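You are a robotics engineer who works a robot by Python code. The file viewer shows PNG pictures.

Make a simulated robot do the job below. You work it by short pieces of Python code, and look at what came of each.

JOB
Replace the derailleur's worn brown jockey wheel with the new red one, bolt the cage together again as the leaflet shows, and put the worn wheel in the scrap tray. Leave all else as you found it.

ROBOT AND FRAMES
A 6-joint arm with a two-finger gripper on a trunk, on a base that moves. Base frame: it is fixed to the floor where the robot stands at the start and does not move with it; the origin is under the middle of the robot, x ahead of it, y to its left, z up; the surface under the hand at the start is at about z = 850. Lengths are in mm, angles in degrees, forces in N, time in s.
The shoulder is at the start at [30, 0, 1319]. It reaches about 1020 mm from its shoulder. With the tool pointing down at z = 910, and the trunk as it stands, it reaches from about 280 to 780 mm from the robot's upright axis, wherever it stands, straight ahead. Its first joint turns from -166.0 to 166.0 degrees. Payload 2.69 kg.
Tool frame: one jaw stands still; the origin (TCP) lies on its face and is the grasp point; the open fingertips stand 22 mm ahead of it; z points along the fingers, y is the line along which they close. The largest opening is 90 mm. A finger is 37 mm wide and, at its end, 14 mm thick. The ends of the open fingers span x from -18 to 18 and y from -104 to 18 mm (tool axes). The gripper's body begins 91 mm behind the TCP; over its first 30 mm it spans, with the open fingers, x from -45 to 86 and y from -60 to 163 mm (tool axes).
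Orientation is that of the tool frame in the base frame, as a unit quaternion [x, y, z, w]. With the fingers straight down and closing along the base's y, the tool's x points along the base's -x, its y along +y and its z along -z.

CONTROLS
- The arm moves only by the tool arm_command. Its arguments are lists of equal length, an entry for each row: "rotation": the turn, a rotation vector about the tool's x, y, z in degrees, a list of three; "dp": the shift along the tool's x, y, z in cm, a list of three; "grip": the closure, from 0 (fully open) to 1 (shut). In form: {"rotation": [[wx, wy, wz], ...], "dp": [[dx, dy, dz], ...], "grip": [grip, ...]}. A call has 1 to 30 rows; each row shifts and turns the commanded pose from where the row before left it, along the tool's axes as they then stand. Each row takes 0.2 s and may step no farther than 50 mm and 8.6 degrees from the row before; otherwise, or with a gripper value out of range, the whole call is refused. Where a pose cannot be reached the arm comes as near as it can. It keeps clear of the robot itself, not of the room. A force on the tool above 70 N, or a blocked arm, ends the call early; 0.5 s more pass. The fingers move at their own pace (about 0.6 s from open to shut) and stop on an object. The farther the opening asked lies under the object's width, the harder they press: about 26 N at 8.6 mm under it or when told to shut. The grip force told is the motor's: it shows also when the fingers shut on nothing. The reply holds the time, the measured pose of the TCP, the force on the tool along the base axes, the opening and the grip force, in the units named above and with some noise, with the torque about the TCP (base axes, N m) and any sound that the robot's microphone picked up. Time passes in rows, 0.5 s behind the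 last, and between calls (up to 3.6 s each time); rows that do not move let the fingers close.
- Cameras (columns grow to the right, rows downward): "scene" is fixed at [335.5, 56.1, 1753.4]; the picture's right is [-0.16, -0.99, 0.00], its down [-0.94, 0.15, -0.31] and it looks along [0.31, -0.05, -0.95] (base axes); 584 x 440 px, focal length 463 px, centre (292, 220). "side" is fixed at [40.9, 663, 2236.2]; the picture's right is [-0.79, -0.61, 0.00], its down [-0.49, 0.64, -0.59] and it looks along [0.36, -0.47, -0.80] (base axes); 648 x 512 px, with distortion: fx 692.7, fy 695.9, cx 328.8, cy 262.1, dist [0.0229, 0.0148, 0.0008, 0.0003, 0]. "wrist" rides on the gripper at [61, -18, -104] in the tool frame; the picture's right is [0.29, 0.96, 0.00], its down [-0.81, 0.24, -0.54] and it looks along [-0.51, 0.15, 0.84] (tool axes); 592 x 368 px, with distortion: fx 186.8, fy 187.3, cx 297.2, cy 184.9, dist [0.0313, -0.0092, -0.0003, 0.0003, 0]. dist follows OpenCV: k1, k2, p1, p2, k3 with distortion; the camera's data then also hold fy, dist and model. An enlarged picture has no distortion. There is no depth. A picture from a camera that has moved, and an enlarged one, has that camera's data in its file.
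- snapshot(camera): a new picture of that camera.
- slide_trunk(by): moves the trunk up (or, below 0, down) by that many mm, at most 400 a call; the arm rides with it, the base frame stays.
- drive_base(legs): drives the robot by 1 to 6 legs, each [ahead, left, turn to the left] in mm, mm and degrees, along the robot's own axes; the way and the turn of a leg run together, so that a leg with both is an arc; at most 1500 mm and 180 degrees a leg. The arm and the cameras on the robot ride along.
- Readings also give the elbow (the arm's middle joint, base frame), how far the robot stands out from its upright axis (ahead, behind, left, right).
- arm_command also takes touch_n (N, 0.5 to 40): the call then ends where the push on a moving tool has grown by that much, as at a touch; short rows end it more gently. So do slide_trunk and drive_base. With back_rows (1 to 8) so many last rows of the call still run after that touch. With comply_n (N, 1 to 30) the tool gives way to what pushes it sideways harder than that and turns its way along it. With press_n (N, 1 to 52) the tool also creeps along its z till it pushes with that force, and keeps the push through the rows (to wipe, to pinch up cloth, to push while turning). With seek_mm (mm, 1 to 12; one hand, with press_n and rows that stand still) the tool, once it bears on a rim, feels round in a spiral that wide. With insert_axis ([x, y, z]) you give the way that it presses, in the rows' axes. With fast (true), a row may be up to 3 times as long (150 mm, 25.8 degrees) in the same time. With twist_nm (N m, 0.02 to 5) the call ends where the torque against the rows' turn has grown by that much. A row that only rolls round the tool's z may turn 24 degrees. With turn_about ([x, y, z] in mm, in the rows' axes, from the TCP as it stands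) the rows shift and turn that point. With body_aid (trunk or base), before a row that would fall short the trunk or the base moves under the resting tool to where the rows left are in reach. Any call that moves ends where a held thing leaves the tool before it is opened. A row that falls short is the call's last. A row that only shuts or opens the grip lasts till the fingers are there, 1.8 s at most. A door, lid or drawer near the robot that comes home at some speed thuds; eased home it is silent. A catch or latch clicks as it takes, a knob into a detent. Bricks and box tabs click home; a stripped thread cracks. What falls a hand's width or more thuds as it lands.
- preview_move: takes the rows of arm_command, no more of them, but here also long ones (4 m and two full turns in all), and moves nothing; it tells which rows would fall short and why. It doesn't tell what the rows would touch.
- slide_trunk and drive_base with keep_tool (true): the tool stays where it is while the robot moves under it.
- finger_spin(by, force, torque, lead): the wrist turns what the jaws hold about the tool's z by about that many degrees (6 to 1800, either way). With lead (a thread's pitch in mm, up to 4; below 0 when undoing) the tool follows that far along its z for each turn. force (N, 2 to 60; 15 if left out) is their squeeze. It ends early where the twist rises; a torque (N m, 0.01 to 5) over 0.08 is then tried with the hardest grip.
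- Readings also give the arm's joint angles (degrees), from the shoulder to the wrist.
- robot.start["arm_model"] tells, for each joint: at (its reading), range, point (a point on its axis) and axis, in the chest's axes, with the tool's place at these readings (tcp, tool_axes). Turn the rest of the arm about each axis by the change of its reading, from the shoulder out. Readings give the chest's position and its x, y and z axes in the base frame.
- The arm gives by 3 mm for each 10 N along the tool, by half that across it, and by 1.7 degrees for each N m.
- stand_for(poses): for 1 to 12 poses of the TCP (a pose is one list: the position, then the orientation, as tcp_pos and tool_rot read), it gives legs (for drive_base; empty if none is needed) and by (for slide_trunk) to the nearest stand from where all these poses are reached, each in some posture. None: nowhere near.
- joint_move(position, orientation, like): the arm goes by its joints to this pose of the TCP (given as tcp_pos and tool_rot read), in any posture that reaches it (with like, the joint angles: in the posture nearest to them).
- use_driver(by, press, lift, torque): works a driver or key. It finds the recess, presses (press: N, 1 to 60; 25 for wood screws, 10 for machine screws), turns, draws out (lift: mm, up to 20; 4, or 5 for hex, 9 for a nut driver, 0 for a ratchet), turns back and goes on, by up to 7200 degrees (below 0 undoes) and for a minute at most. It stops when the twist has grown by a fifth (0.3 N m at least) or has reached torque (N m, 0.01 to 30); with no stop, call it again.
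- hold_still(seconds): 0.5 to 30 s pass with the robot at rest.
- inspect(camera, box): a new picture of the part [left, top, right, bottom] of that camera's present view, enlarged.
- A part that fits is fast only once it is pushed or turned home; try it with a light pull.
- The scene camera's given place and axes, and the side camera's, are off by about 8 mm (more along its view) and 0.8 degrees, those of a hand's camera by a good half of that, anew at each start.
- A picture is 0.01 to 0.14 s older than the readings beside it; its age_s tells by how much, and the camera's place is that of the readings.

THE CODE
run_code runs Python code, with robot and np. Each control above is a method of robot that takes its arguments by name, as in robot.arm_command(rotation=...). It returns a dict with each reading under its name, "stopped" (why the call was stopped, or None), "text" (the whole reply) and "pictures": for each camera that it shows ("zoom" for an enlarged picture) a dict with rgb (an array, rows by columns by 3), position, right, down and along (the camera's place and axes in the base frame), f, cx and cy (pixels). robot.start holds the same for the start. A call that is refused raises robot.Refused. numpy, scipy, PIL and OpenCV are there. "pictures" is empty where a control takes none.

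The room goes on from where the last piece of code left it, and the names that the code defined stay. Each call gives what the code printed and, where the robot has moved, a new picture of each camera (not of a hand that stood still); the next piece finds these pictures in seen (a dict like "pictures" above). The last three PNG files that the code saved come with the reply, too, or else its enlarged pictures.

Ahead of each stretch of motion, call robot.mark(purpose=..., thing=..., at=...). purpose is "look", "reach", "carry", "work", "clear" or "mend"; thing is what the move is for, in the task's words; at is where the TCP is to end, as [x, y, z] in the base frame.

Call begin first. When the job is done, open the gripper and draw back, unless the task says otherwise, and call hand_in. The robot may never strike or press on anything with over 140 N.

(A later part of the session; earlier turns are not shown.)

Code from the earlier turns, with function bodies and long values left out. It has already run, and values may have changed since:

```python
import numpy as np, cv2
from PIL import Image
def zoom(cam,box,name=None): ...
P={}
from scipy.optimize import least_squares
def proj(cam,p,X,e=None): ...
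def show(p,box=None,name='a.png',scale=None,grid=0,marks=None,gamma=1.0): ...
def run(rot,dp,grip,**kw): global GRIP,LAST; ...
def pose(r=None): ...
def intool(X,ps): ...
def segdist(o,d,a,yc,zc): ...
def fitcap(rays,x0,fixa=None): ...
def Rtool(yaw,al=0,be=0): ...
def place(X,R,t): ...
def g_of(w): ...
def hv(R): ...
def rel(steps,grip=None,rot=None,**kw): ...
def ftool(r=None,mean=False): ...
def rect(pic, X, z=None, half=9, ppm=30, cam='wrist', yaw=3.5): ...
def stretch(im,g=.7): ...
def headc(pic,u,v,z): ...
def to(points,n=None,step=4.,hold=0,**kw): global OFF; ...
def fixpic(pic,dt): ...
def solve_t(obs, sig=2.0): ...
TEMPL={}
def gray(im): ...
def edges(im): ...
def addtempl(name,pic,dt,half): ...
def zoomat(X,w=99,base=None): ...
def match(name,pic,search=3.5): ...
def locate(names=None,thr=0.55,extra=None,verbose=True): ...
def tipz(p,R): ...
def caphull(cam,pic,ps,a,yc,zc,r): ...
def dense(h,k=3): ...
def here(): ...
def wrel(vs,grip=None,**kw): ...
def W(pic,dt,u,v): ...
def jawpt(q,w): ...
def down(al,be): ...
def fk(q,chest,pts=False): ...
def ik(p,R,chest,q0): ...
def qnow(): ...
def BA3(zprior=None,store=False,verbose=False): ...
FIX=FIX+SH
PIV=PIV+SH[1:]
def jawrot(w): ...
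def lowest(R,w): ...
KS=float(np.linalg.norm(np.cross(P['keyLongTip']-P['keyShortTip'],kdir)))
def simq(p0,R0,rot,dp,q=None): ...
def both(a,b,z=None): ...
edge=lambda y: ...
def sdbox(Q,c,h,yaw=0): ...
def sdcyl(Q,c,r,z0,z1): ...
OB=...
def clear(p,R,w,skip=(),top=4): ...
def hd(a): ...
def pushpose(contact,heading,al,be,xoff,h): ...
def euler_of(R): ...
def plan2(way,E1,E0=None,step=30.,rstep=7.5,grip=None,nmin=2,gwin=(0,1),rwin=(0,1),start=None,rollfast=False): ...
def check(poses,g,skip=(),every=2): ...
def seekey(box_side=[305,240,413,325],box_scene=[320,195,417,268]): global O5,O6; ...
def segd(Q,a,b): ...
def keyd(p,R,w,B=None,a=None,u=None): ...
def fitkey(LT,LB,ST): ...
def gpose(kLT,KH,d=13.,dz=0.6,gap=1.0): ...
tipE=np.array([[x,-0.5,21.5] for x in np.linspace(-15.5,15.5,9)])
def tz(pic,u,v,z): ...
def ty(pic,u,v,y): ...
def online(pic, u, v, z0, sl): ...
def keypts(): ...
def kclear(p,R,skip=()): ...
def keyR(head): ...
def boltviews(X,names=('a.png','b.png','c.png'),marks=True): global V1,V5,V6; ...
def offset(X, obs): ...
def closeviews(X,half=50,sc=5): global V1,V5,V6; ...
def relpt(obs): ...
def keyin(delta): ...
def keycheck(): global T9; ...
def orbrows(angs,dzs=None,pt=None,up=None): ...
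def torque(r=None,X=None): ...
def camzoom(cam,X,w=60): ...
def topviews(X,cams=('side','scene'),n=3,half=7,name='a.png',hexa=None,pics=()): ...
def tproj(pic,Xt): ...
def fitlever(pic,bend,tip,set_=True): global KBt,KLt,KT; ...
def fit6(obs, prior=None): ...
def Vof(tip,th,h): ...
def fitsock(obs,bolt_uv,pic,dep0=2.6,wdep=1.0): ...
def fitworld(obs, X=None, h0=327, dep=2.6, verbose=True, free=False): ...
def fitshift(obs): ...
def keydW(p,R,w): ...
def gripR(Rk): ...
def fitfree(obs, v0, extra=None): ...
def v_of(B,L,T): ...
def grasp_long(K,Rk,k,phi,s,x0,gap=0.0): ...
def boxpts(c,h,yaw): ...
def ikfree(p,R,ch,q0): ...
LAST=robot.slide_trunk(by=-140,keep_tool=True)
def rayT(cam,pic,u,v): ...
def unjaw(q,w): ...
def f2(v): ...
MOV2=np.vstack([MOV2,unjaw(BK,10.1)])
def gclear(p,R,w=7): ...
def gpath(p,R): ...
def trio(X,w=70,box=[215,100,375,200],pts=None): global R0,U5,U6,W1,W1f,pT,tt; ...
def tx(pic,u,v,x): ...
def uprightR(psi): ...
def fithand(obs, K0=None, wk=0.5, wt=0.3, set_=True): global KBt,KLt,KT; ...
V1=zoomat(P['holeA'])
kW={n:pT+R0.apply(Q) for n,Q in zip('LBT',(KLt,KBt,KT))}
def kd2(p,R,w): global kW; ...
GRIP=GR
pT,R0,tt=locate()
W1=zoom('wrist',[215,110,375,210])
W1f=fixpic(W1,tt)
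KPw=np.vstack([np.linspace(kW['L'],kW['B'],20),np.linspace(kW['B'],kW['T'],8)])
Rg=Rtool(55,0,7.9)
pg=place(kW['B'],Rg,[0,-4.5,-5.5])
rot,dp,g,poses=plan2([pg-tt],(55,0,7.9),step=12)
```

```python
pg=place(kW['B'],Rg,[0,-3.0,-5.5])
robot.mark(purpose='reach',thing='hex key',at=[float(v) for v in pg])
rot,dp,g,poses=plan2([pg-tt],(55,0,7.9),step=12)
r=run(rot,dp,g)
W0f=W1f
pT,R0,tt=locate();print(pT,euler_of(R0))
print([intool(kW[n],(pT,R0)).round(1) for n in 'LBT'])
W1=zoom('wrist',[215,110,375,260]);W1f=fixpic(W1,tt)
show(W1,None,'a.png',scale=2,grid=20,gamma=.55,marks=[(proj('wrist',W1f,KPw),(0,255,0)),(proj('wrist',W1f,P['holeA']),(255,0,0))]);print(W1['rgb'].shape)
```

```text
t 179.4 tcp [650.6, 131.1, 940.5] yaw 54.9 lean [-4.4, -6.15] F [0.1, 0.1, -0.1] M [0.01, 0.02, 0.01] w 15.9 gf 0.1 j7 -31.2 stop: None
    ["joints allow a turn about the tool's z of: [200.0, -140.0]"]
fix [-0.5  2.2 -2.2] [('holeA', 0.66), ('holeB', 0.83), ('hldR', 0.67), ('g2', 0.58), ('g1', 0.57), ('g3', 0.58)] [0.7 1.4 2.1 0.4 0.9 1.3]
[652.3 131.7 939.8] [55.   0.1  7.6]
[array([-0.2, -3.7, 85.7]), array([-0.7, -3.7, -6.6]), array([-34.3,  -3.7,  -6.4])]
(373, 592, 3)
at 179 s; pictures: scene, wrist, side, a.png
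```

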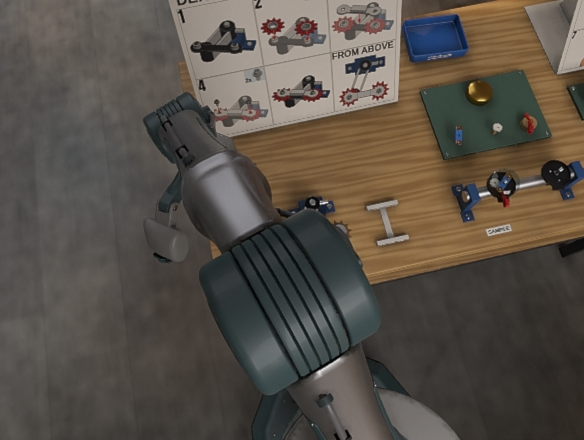

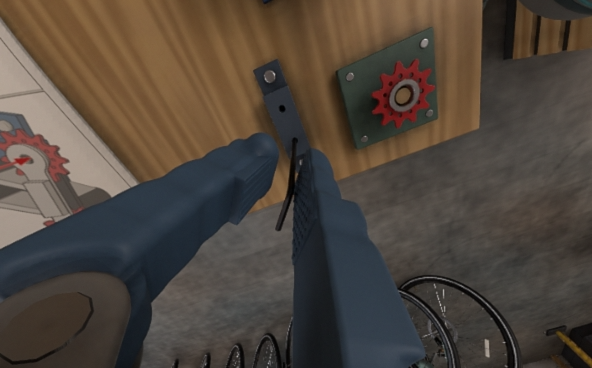

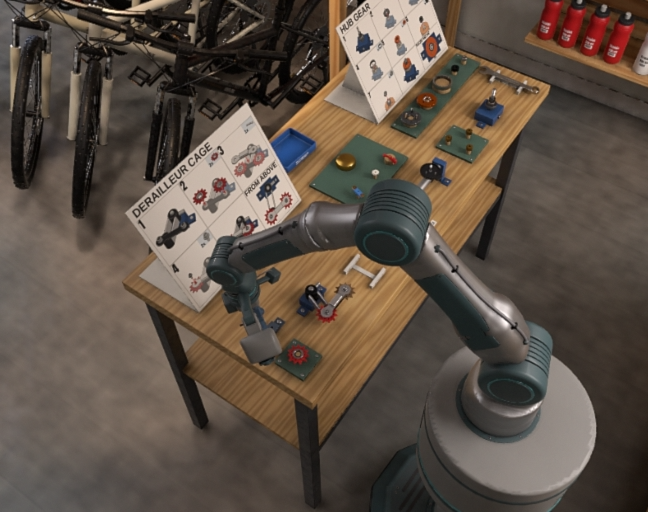

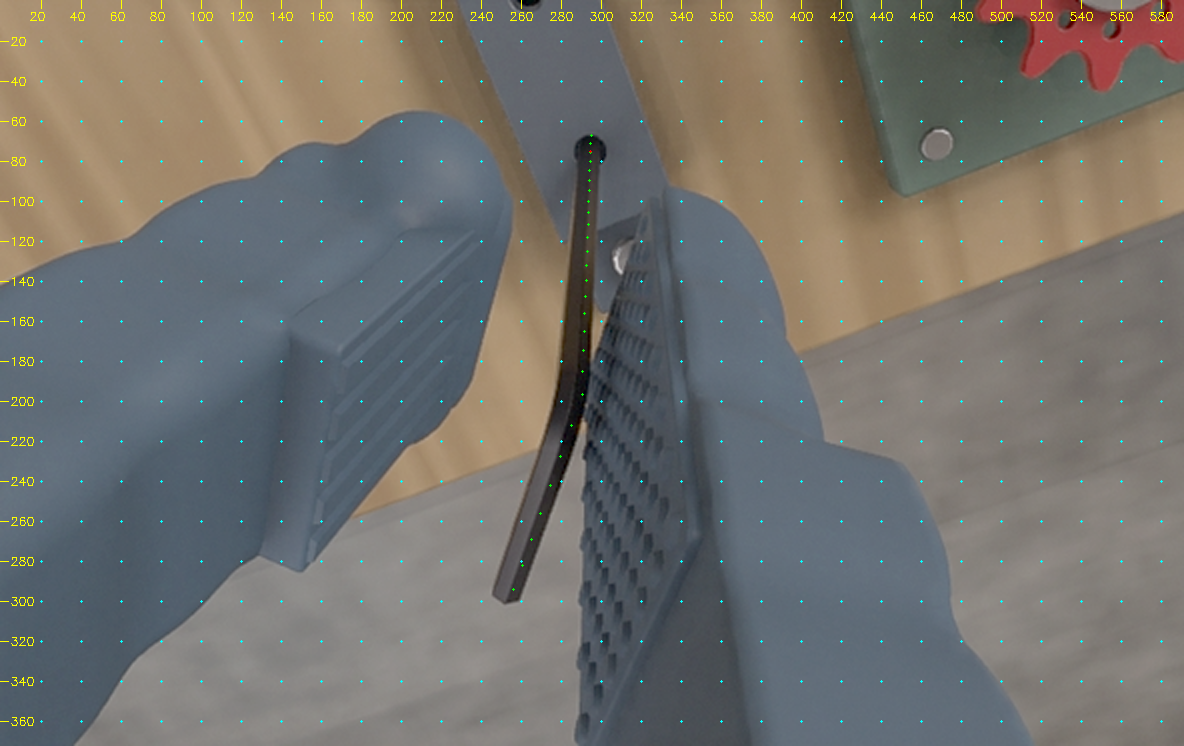

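```python
r=rel([[-0.3,-2.4,0]]+[[0,0,0]]*3,grip=[GRIP,1,1,1])
pT,R0,tt=locate();print(pT,euler_of(R0))
print([intool(kW[n],(pT,R0)).round(1) for n in 'LBT'])
W1=zoom('wrist',[215,110,375,260]);W1f=fixpic(W1,tt)
show(W1,[150,20,450,373],'a.png',scale=3,grid=20,gamma=.55,marks=[(proj('wrist',W1f,KPw),(0,255,0)),(proj('wrist',W1f,P['holeA']),(255,0,0))])
```

```text
t 180.7 tcp [655.0, 129.1, 939.0] yaw 54.9 lean [-4.61, -6.25] F [-1.0, 1.0, -0.6] M [0.03, 0.05, 0.0] w 4.0 gf 23.5 j7 -31.5 stop: None
    ['mean force: [-0.74, 0.45, 0.05]', "joints allow a turn about the tool's z of: [200.0, -140.0]"]
fix [-0.3  1.2 -1. ] [('holeA', 0.62), ('holeB', 0.81), ('hldR', 0.67), ('g2', 0.57), ('g1', 0.55), ('g3', 0.57)] [0.5 0.8 0.9 0.5 1.4 0.5]
[654.5 130.3 939.2] [54.9  0.1  7.8]
[array([-0.2, -1.2, 85.1]), array([-0.4, -1. , -7.1]), array([-34. ,  -1. ,  -7.1])]
at 181 s; pictures: scene, wrist, side, a.png
```

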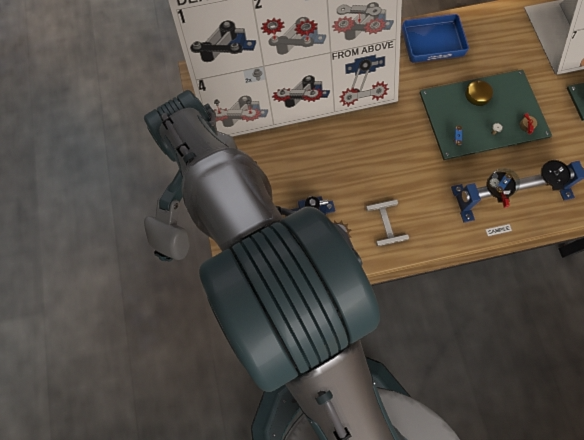

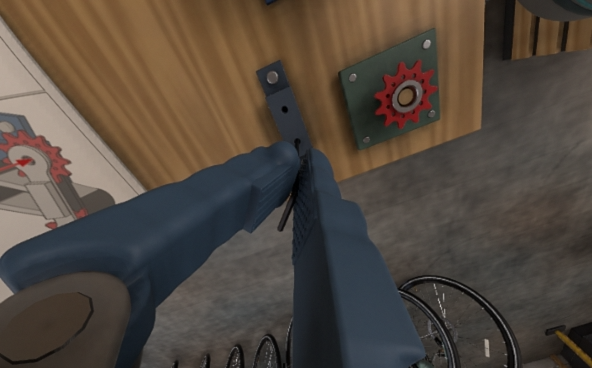

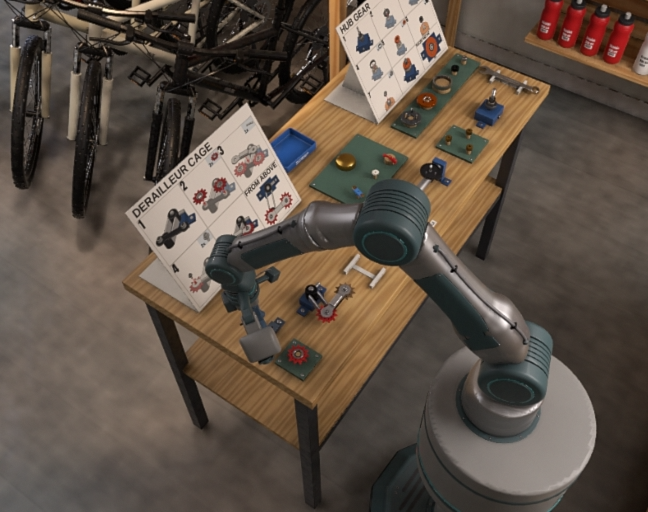

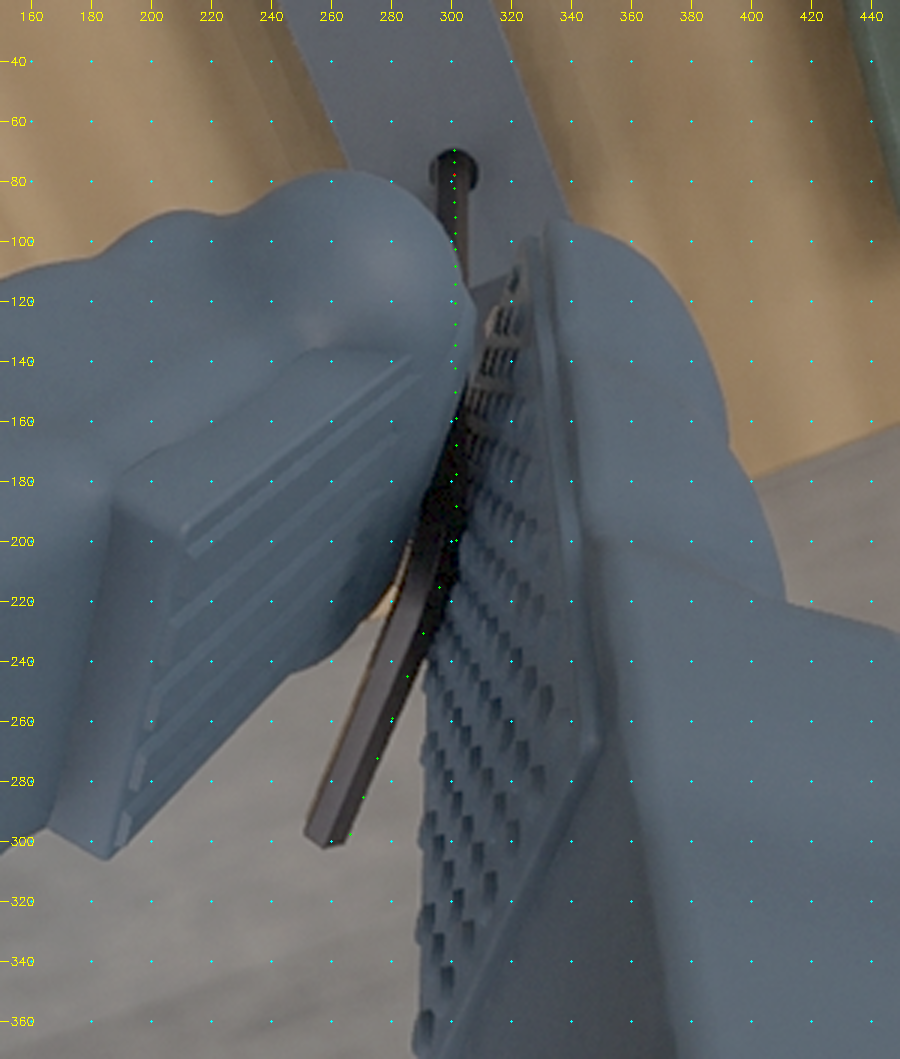

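```python
KLt=np.array([-0.2,-1.4,85.5]);KBt=np.array([-0.4,-1.4,-6.8]);KT=np.array([-34,-1.6,-6.8])
p0,R0=pose()
zt=R0.apply([0,0,1.])
Rg=Rtool(-116,0,0)
pe=place(P['boltL']+[0,0,9],Rg,KLt)
way=[p0-zt*16,p0-zt*40+[-3,-3,0],np.array([635,105,1025.]),np.array([585,45,1034.]),pe]
rot,dp,g,poses=plan2(way,(-116,0,0),step=25,rstep=8.4,rwin=(0.12,0.97))
print(check(poses,g),[kclear(p,R) for p,R in poses][:8],min(kclear(p,R) for p,R in poses[4:]))
print(np.round([p+R.apply(KLt) for p,R in poses],0)[::2])
```

```text
rows 30 clear (55.1, 'fix', 'holder', 0) ik err 0.0 end q [ -5.9  10.3 121.    0.2  48.8 121.8] min|j6| 49.0 max dq [0.7 1.4 1.8 1.  1.1 7.4]
(55.1, 1.1136591256374394e-11) [(-9.1, 'holder'), (-4.1, 'holder'), (1.5, 'holder'), (7.8, 'holder'), (14.6, 'holder'), (21.7, 'holder'), (28.6, 'holder'), (36.3, 'holder')] (6.7, 'headL')
[[650. 120. 860.]
 [651. 121. 870.]
 [650. 121. 884.]
 [648. 123. 898.]
 [643. 121. 913.]
 [636. 114. 929.]
 [628. 105. 939.]
 [620.  96. 943.]
 [610.  83. 946.]
 [599.  69. 947.]
 [588.  55. 948.]
 [579.  42. 948.]
 [571.  30. 945.]
 [564.  19. 940.]
 [558.  11. 936.]]
at 181 s; pictures: none, as the robot has not moved
```

```python
robot.mark(purpose='carry',thing='hex key to the left cage bolt',at=[float(v) for v in pe])
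r=run(rot,dp,g)
pT,R0,tt=locate();print(pT,euler_of(R0),'tip',pT+R0.apply(KLt)-P['boltL'])
def tipviews(X,half=45,sc=6,cams=('wrist','side'),marks=True,name='a.png',dt=None,gamma=.6):
    global V1,V5,V6
    p,R=pose();dt=tt if dt is None else dt
    K=p+dt+R.apply(np.array([KLt+(KBt-KLt)*s/92.3 for s in (0,5,10,15,20)]));ims=[]
    for cam in cams:
        if cam=='wrist': V1=zoomat(X);pic=fixpic(V1,dt)
        elif cam=='side': V5=pic=camzoom('side',X+[0,0,5])
        else: V6=pic=camzoom('scene',X+[0,0,5])
        u,v=np.round(proj(cam,pic,X+[0,0,4])).astype(int)
        show(pic,[u-half,v-half,u+half,v+half],'tmp.png',scale=sc,grid=10,gamma=gamma,marks=[(proj(cam,pic,K),(0,255,0)),(proj(cam,pic,X),(255,0,0))] if marks else None)
        im=np.array(Image.open('tmp.png'));pad=np.zeros((2*half*sc,2*half*sc,3),np.uint8);pad[:im.shape[0],:im.shape[1]]=im;ims.append(pad)
    import os;os.remove('tmp.png')
    Image.fromarray(np.hstack(ims)).save(name)
tipviews(P['boltL'])
W1=zoom('wrist',[215,110,375,260]);W1f=fixpic(W1,tt)
show(W1,[150,20,450,373],'b.png',scale=3,grid=20,gamma=.55,marks=[(tproj(W1,keypts()),(0,255,0))])
```

```text
t 187.8 tcp [555.2, 9.3, 1019.0] yaw -116.2 lean [-0.1, -0.06] F [0.2, -0.2, 0.2] M [0.0, 0.0, 0.03] w 4.0 gf 23.4 j7 123.1 stop: None
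    ["joints allow a turn about the tool's z of: [50.0, -290.0]"]
fix [ 0.9  1.  -2.1] [('holeB', 0.87), ('hldR', 0.69), ('g2', 0.64), ('g3', 0.67)] [0.9 0.6 1.  1. ]
[ 556.2   10.2 1018.8] [-116.3   -0.1   -0.1] tip [-0.9  3.1  8.5]
at 188 s; pictures: scene, wrist, side, a.png, b.png
```

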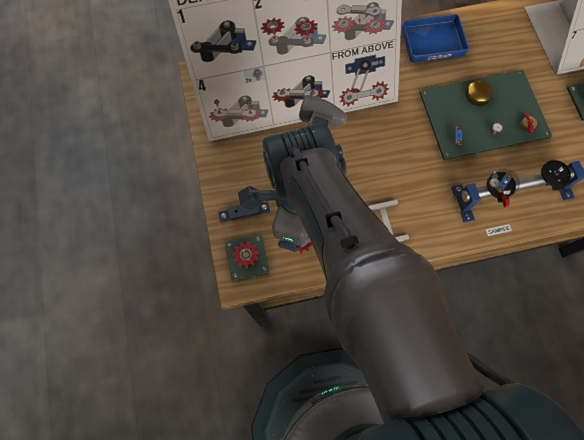

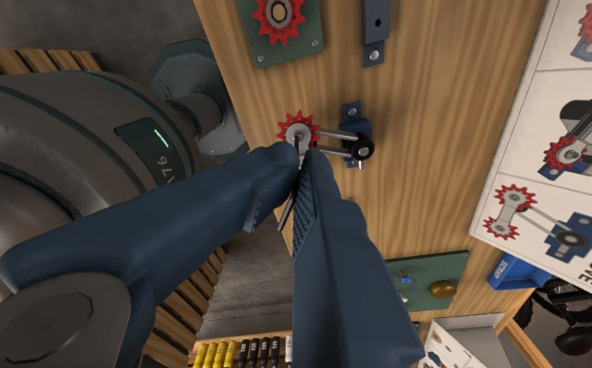

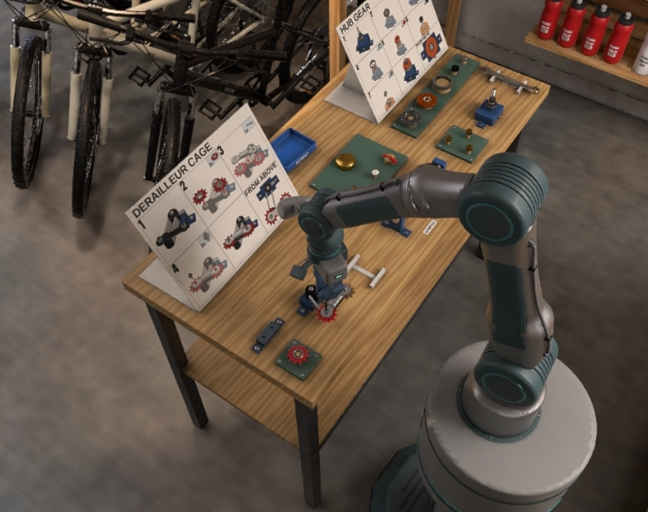

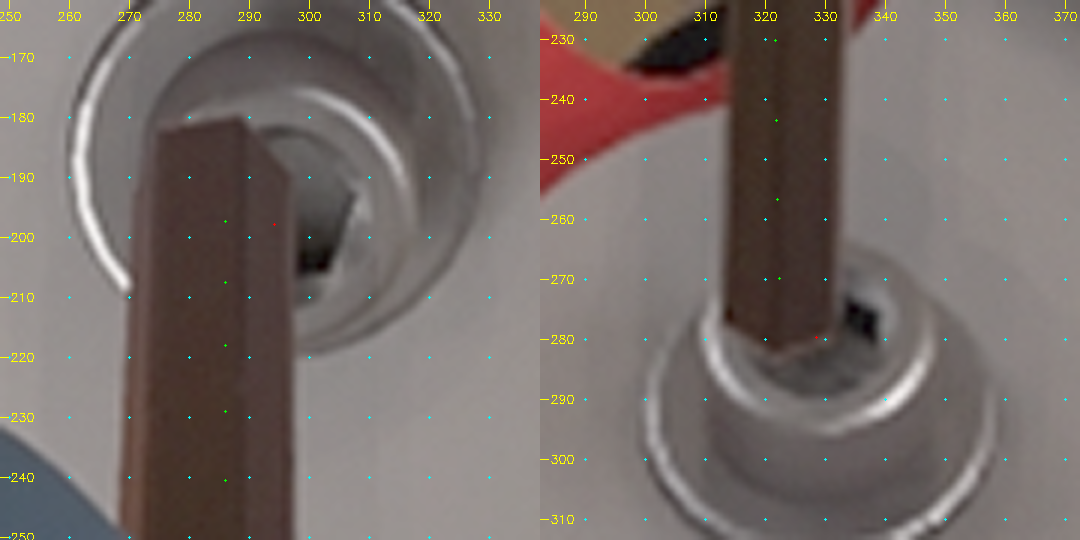

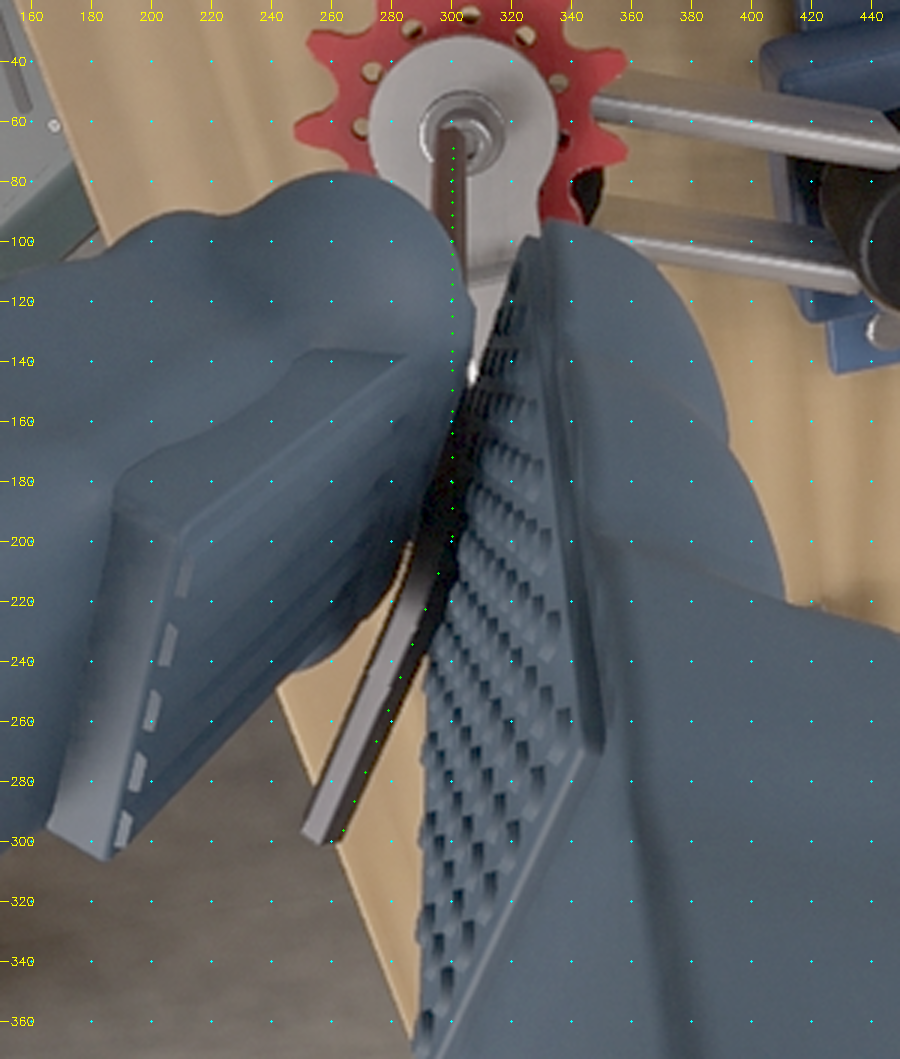

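```python
d,res=offset(P['boltL'],[('wrist',fixpic(V1,tt),np.array([295.5,197]),(284,191.5),1),('side',V5,np.array([329,279.]),(322.5,274.5),1)]);print(d,res)
print('tip in tool',intool(P['boltL']+d,(pT,R0)))
def hexpts(C,ph,R=None,r=2.31):
    return np.array([C+hd(ph+60*k)*r for k in range(6)])
ims=[]
for cam,pic,uv0 in (('wrist',fixpic(V1,tt),(295.5,197)),('side',V5,(329,279))):
    sh=np.array(uv0)-proj(cam,pic,P['boltL'])
    u,v=np.round(uv0).astype(int)
    show(pic,[u-35,v-35,u+35,v+35],'tmp.png',scale=8,grid=10,gamma=.6,marks=[(proj(cam,pic,hexpts(P['boltL']+d,-116.3))+sh,(0,255,0)),(proj(cam,pic,hexpts(P['boltL']-[0,0,.7],4))+sh,(255,0,0)),(proj(cam,pic,np.array([P['boltL']+hd(a)*3.9 for a in range(0,360,20)]))+sh,(0,255,255))])
    ims.append(np.array(Image.open('tmp.png')))
import os;os.remove('tmp.png');Image.fromarray(np.hstack(ims)).save('a.png')
```

```text
[-1.3  3.8  7.8] [ 0. -0.  0. -0.]
tip in tool [ 0.2 -2.1 86.2]
at 188 s; pictures: a.png
```

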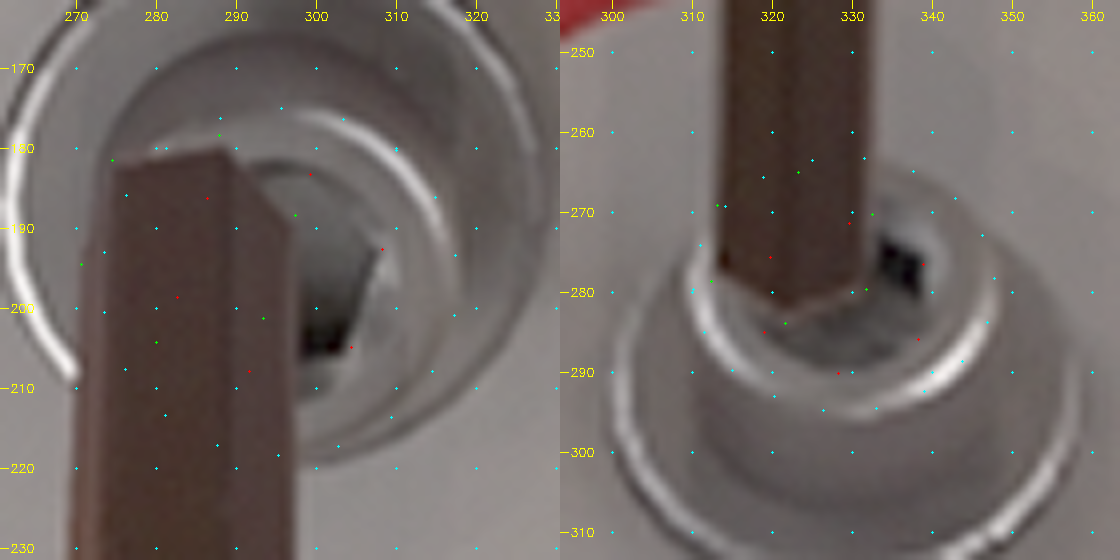

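```python
KLt=np.array([0.2,-2.1,86.2]);KBt=np.array([-0.4,-1.9,-6.1]);KT=np.array([-34,-2.5,-6.1])
robot.mark(purpose='work',thing='left cage bolt: set the hex key in it',at=[float(v) for v in pT-d+[0,0,-2.6]])
r=wrel([[0.9,-2.6,-3.0],[0.4,-1.2,-3.0]])
pT,R0,tt=locate();print(pT,euler_of(R0),'tip',pT+R0.apply(KLt)-P['boltL'])
tipviews(P['boltL'],half=35,sc=8)
```

```text
t 188.4 tcp [557.5, 5.2, 1013.9] yaw -116.2 lean [-0.1, -0.06] F [-0.7, 0.8, -1.2] M [0.01, -0.02, 0.02] w 4.0 gf 23.7 j7 122.4 stop: None
    ["joints allow a turn about the tool's z of: [50.0, -290.0]"]
fix [ 0.1 -0.2 -1.2] [('holeB', 0.87), ('hldR', 0.69), ('g2', 0.65), ('g3', 0.67)] [0.5 0.1 0.8 0.4]
[ 558.     6.1 1013.2] [-116.3   -0.1    0.1] tip [ 0.6 -0.1  2.1]
at 188 s; pictures: scene, wrist, side, a.png
```

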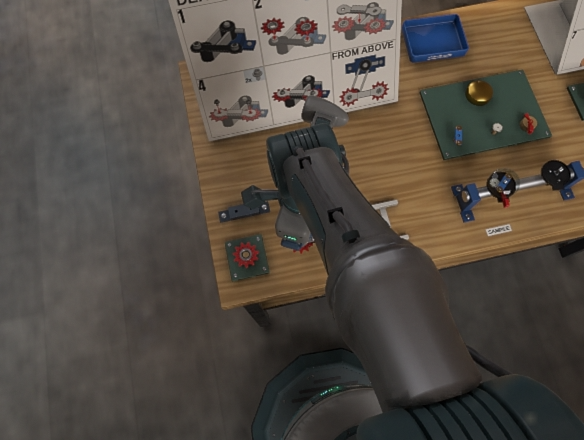

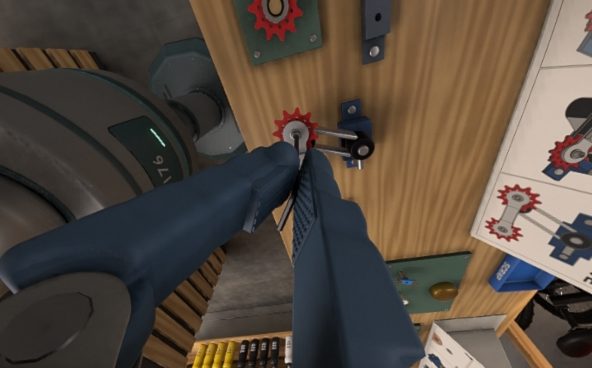

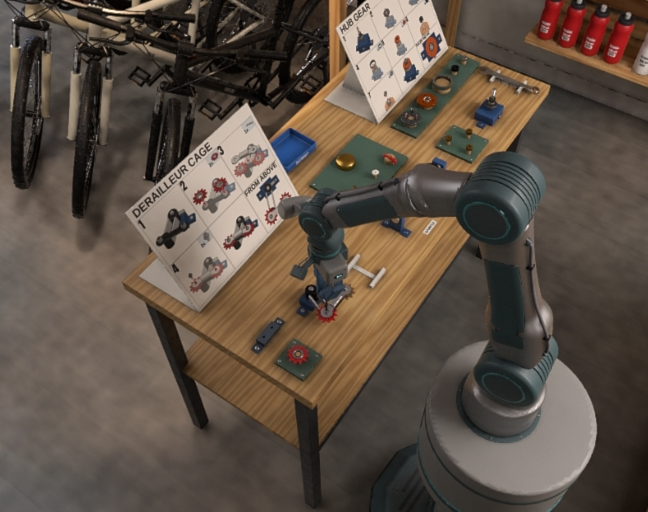

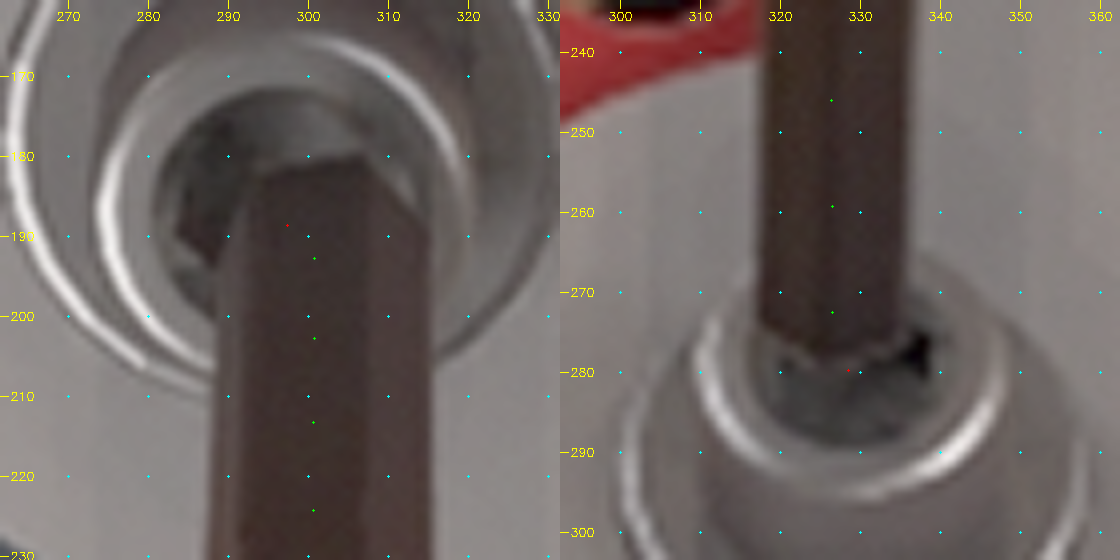

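```python
d,res=offset(P['boltL'],[('wrist',fixpic(V1,tt),np.array([297.3,187.3]),(302.3,191.5),1),('side',V5,np.array([329,279.]),(327,270.5),1)]);print(d,res)
r=wrel([[-d[0],-d[1],-1.5]]+[[0,0,-1.0]]*6,touch_n=2.5)
pT,R0,tt=locate();print(pT,euler_of(R0),'tip',pT+R0.apply(KLt)-P['boltL'])
tipviews(P['boltL'],half=35,sc=8)
```

```text
[ 0.8 -0.3  2.1] [-0.1  0.4 -0.4  0.3]
t 189.7 tcp [557.3, 6.6, 1011.3] yaw -116.2 lean [-0.1, -0.06] F [0.5, -0.9, 1.1] M [0.01, 0.01, 0.0] w 4.0 gf 22.9 j7 122.6 stop: stopped in row 4: the force on the tool changed by as much as was asked; the commanded pose now lies on the row's line, as far along as the tool got
    ["joints allow a turn about the tool's z of: [50.0, -290.0]", "stopped in row 4: the force on the tool changed by as much as was asked; the commanded pose now lies on the row's line, as far along as the tool got"]
fix [ 0.4  1.7 -1.3] [('holeB', 0.87), ('hldR', 0.7), ('g2', 0.65), ('g3', 0.67)] [1.2 0.7 1.2 1.4]
[ 557.2    6.6 1010.9] [-116.2   -0.1   -0.1] tip [-0.2  0.2 -0.2]
at 190 s; pictures: scene, wrist, side, a.png
```

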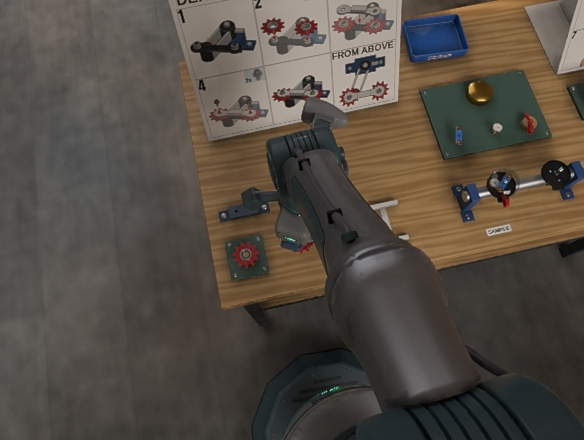

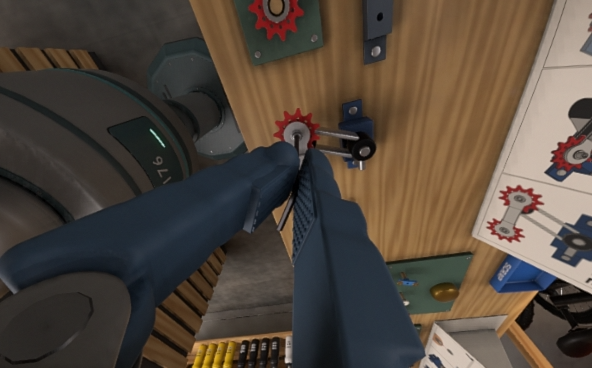

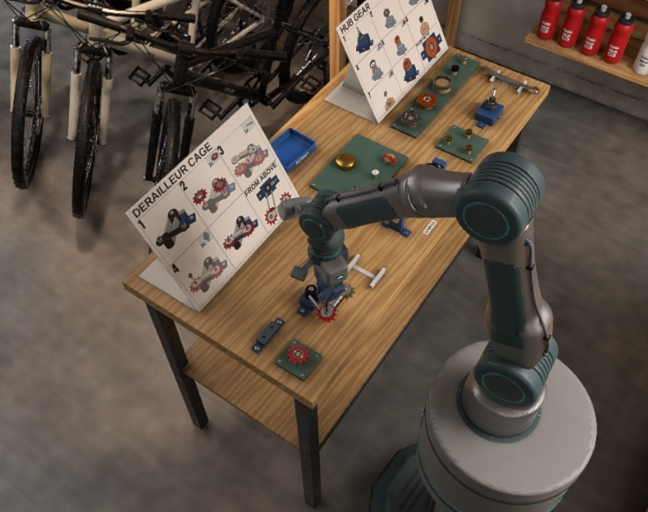

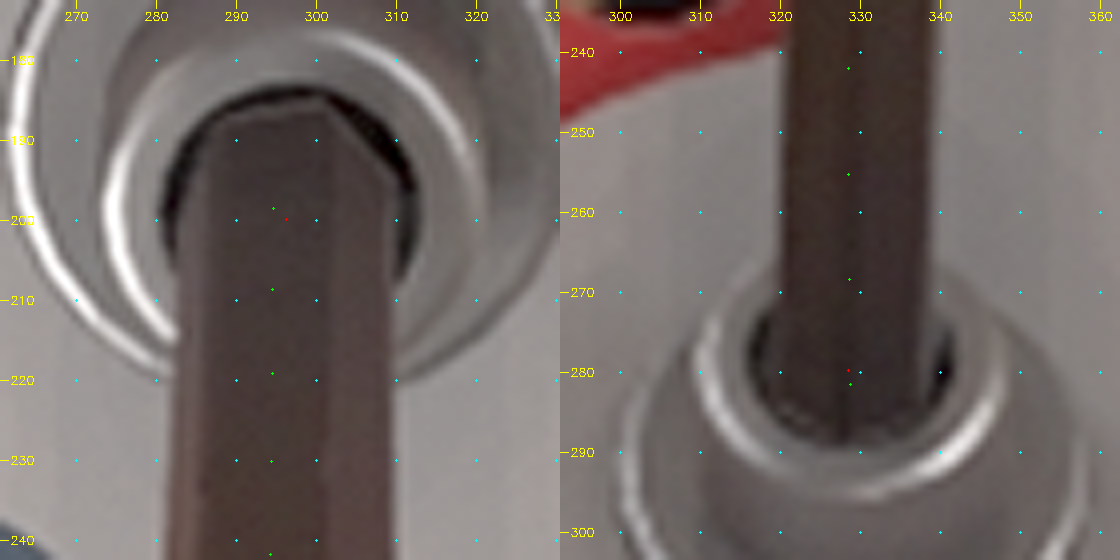

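```python
r=wrel([[0,0,-0.8]]*5+[[0,0,0]]*2,touch_n=6)
pT,R0,tt=locate();print(pT,euler_of(R0),'tip',pT+R0.apply(KLt)-P['boltL'])
tipviews(P['boltL'],half=35,sc=8)
```

```text
t 191.2 tcp [556.8, 6.3, 1008.3] yaw -116.2 lean [-0.19, -0.12] F [0.1, -0.9, 3.0] M [-0.05, 0.01, -0.02] w 4.0 gf 23.7 j7 122.7 stop: None
    ['mean force: [0.04, -0.41, 2.98]', "joints allow a turn about the tool's z of: [50.0, -290.0]"]
fix [-0.4  0.  -0.1] [('holeB', 0.88), ('hldR', 0.68), ('g2', 0.64), ('g3', 0.67)] [1.4 0.8 1.2 1.8]
[ 557.4    6.5 1008.5] [-116.2   -0.1   -0.1] tip [-0.1  0.1 -2.5]
at 191 s; pictures: scene, wrist, side, a.png
```

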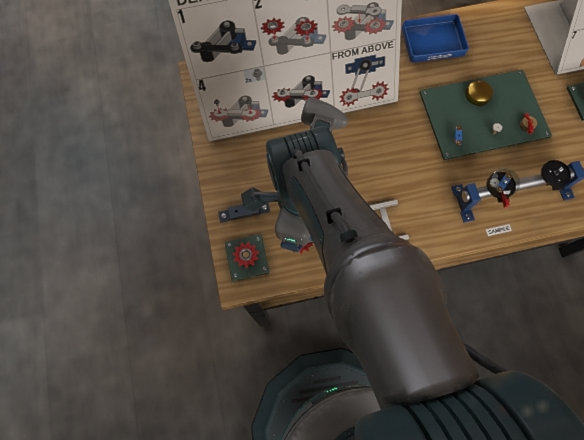

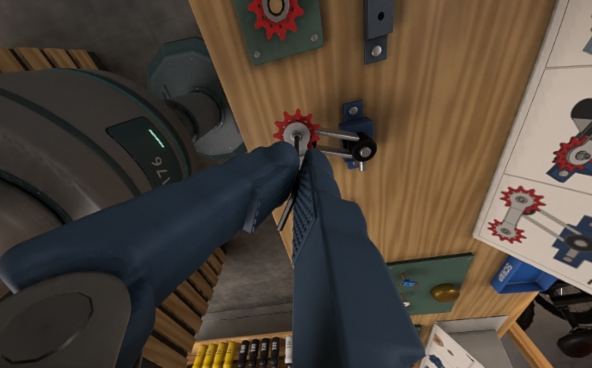

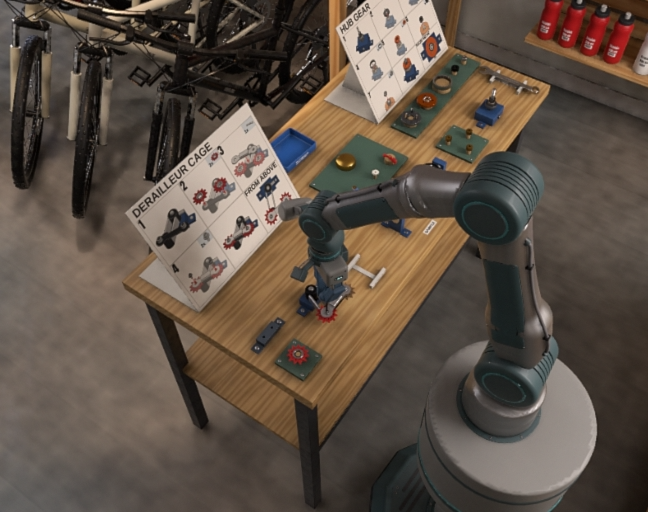

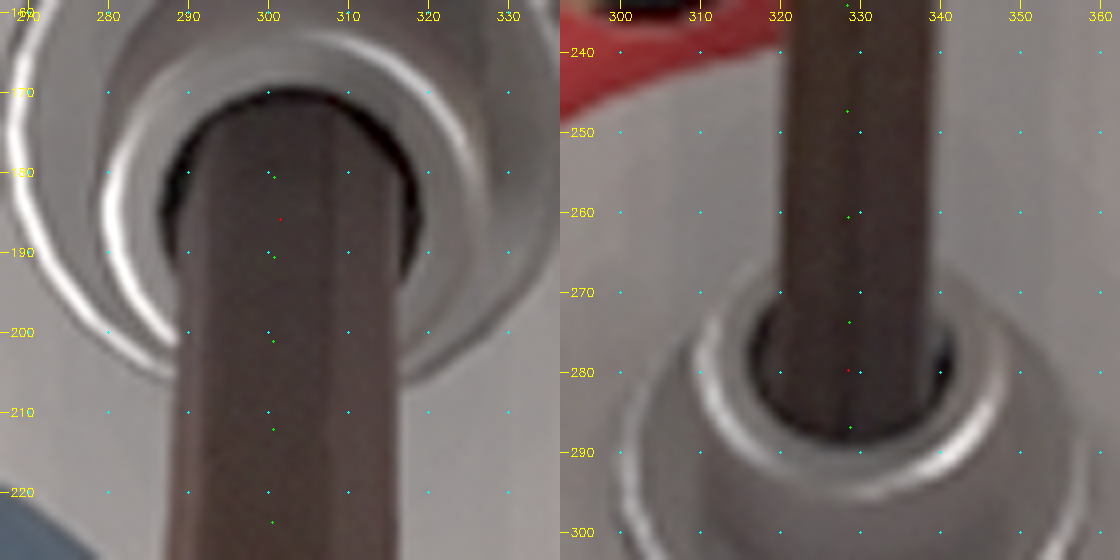

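```python
UP=np.array([0,0,-1.])
robot.mark(purpose='work',thing='left cage bolt: slacken it',at=[float(v) for v in pT])
rot,dp=orbrows([8]*6,[0]*6,pt=KLt,up=UP)
r=run(rot,dp,[1.]*6,twist_nm=0.3)
pT,R0,tt=locate();print(pT,euler_of(R0),'tip',pT+R0.apply(KLt)-P['boltL'])
tipviews(P['boltL'],half=35,sc=8)
def handview(name='b.png'):
    global W1
    W1=zoom('wrist',[215,110,375,260])
    show(W1,[200,30,400,330],name,scale=3,grid=20,gamma=.55,marks=[(tproj(W1,keypts()),(0,255,0))])
handview()
```

```text
t 192.8 tcp [556.9, 7.1, 1008.4] yaw -68.0 lean [0.41, -0.0] F [1.1, 0.8, 2.1] M [0.03, -0.15, -0.05] w 4.4 gf 23.4 j7 74.6 stop: None
    ["joints allow a turn about the tool's z of: [90.0, -240.0]"]
fix [ 0.1  0.1 -1.8] [('holeA', 0.88), ('holeB', 0.9), ('hldR', 0.69), ('g2', 0.66), ('g1', 0.59), ('g3', 0.67)] [1.  0.9 0.3 1.1 0.7 1.2]
[ 557.6    8.1 1008.8] [-67.9   0.3  -0.1] tip [ 0.5  0.1 -2.3]
at 193 s; pictures: scene, wrist, side, a.png, b.png
```

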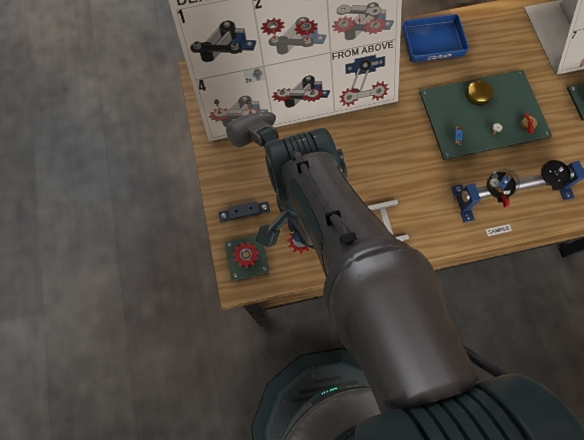

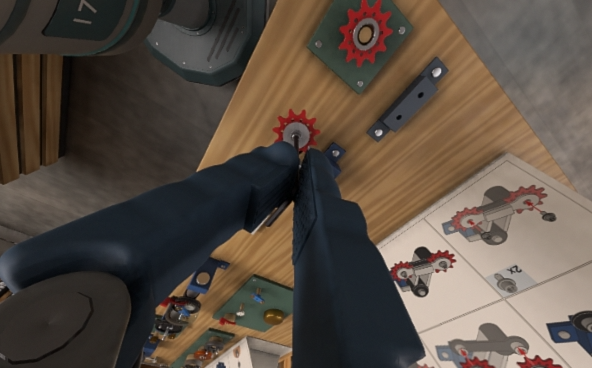

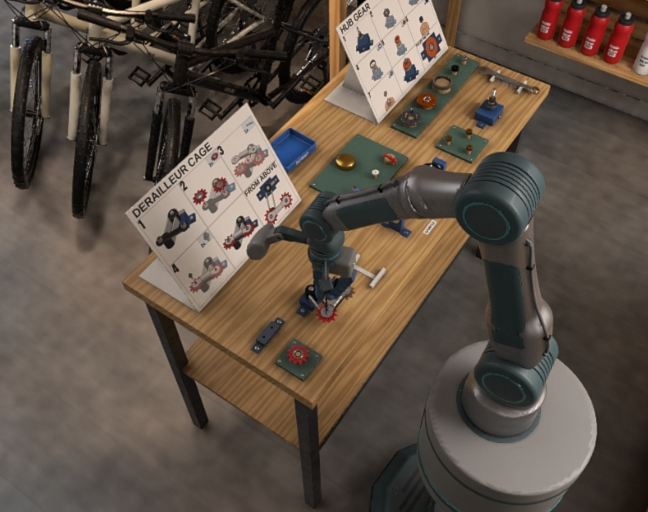

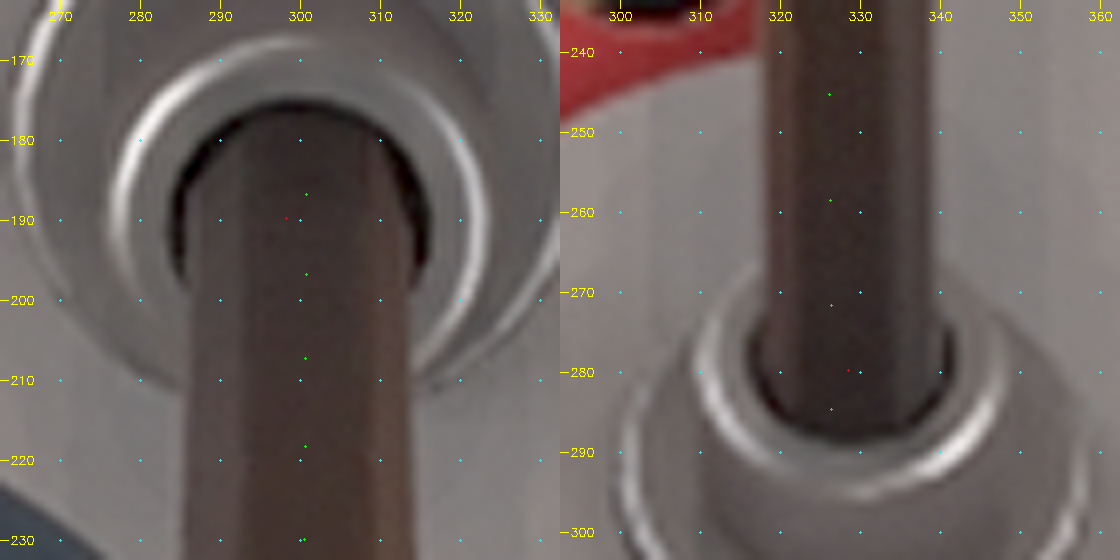

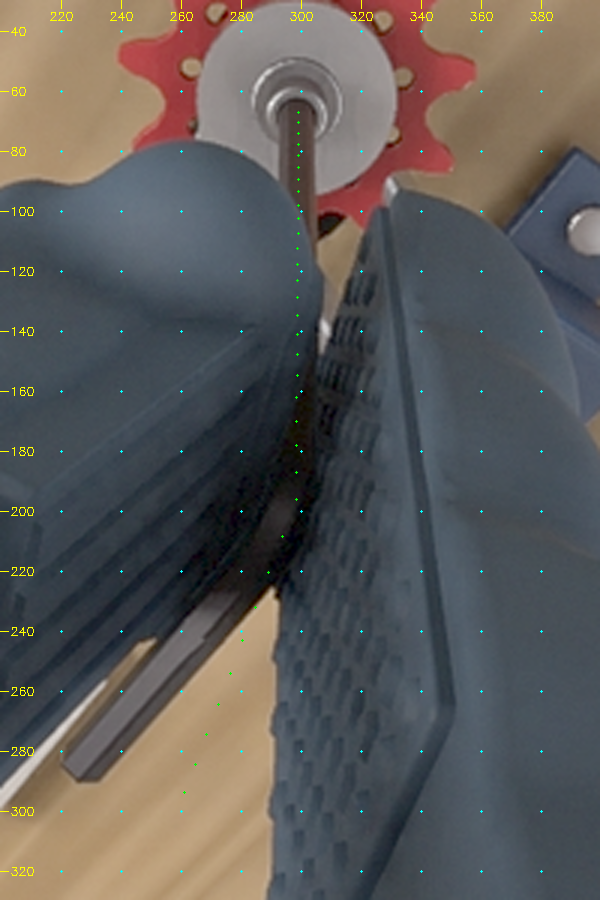

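```python
def twist(uv,pic=None):
    pic=pic or W1
    def f(v):
        T=KBt+np.array([-np.cos(np.radians(v[0]))*KS,-np.sin(np.radians(v[0]))*KS,v[1]]);return np.r_[tproj(pic,T)-np.array(uv,float)]
    s=least_squares(f,[0,0]);return s.x.round(1)
print(twist((227,286)),twist((258,298)))
rot,dp=orbrows([8]*6,[0]*6,pt=KLt,up=UP)
r=run(rot,dp,[1.]*6,twist_nm=0.3)
pT,R0,tt=locate();print(pT,euler_of(R0),'tip',pT+R0.apply(KLt)-P['boltL'])
tipviews(P['boltL'],half=35,sc=8);handview()
```

```text
[17.7 -1.4] [ 2.3 -1.8]
t 194.5 tcp [555.0, 8.8, 1008.7] yaw -20.1 lean [0.15, 0.21] F [0.3, 1.2, 2.9] M [-0.01, -0.01, 0.01] w 4.4 gf 23.6 j7 26.6 stop: None
    ["joints allow a turn about the tool's z of: [140.0, -200.0]"]
fix [ 0.8 -0.  -0.6] [('holeA', 0.91), ('holeB', 0.92), ('g2', 0.7), ('g1', 0.65), ('g3', 0.74)] [2.1 2.1 1.4 2.1 3. ]
[ 556.4    9.3 1008.9] [-20.1   0.2   0. ] tip [ 0.   0.3 -2.2]
at 194 s; pictures: scene, wrist, side, a.png, b.png
```

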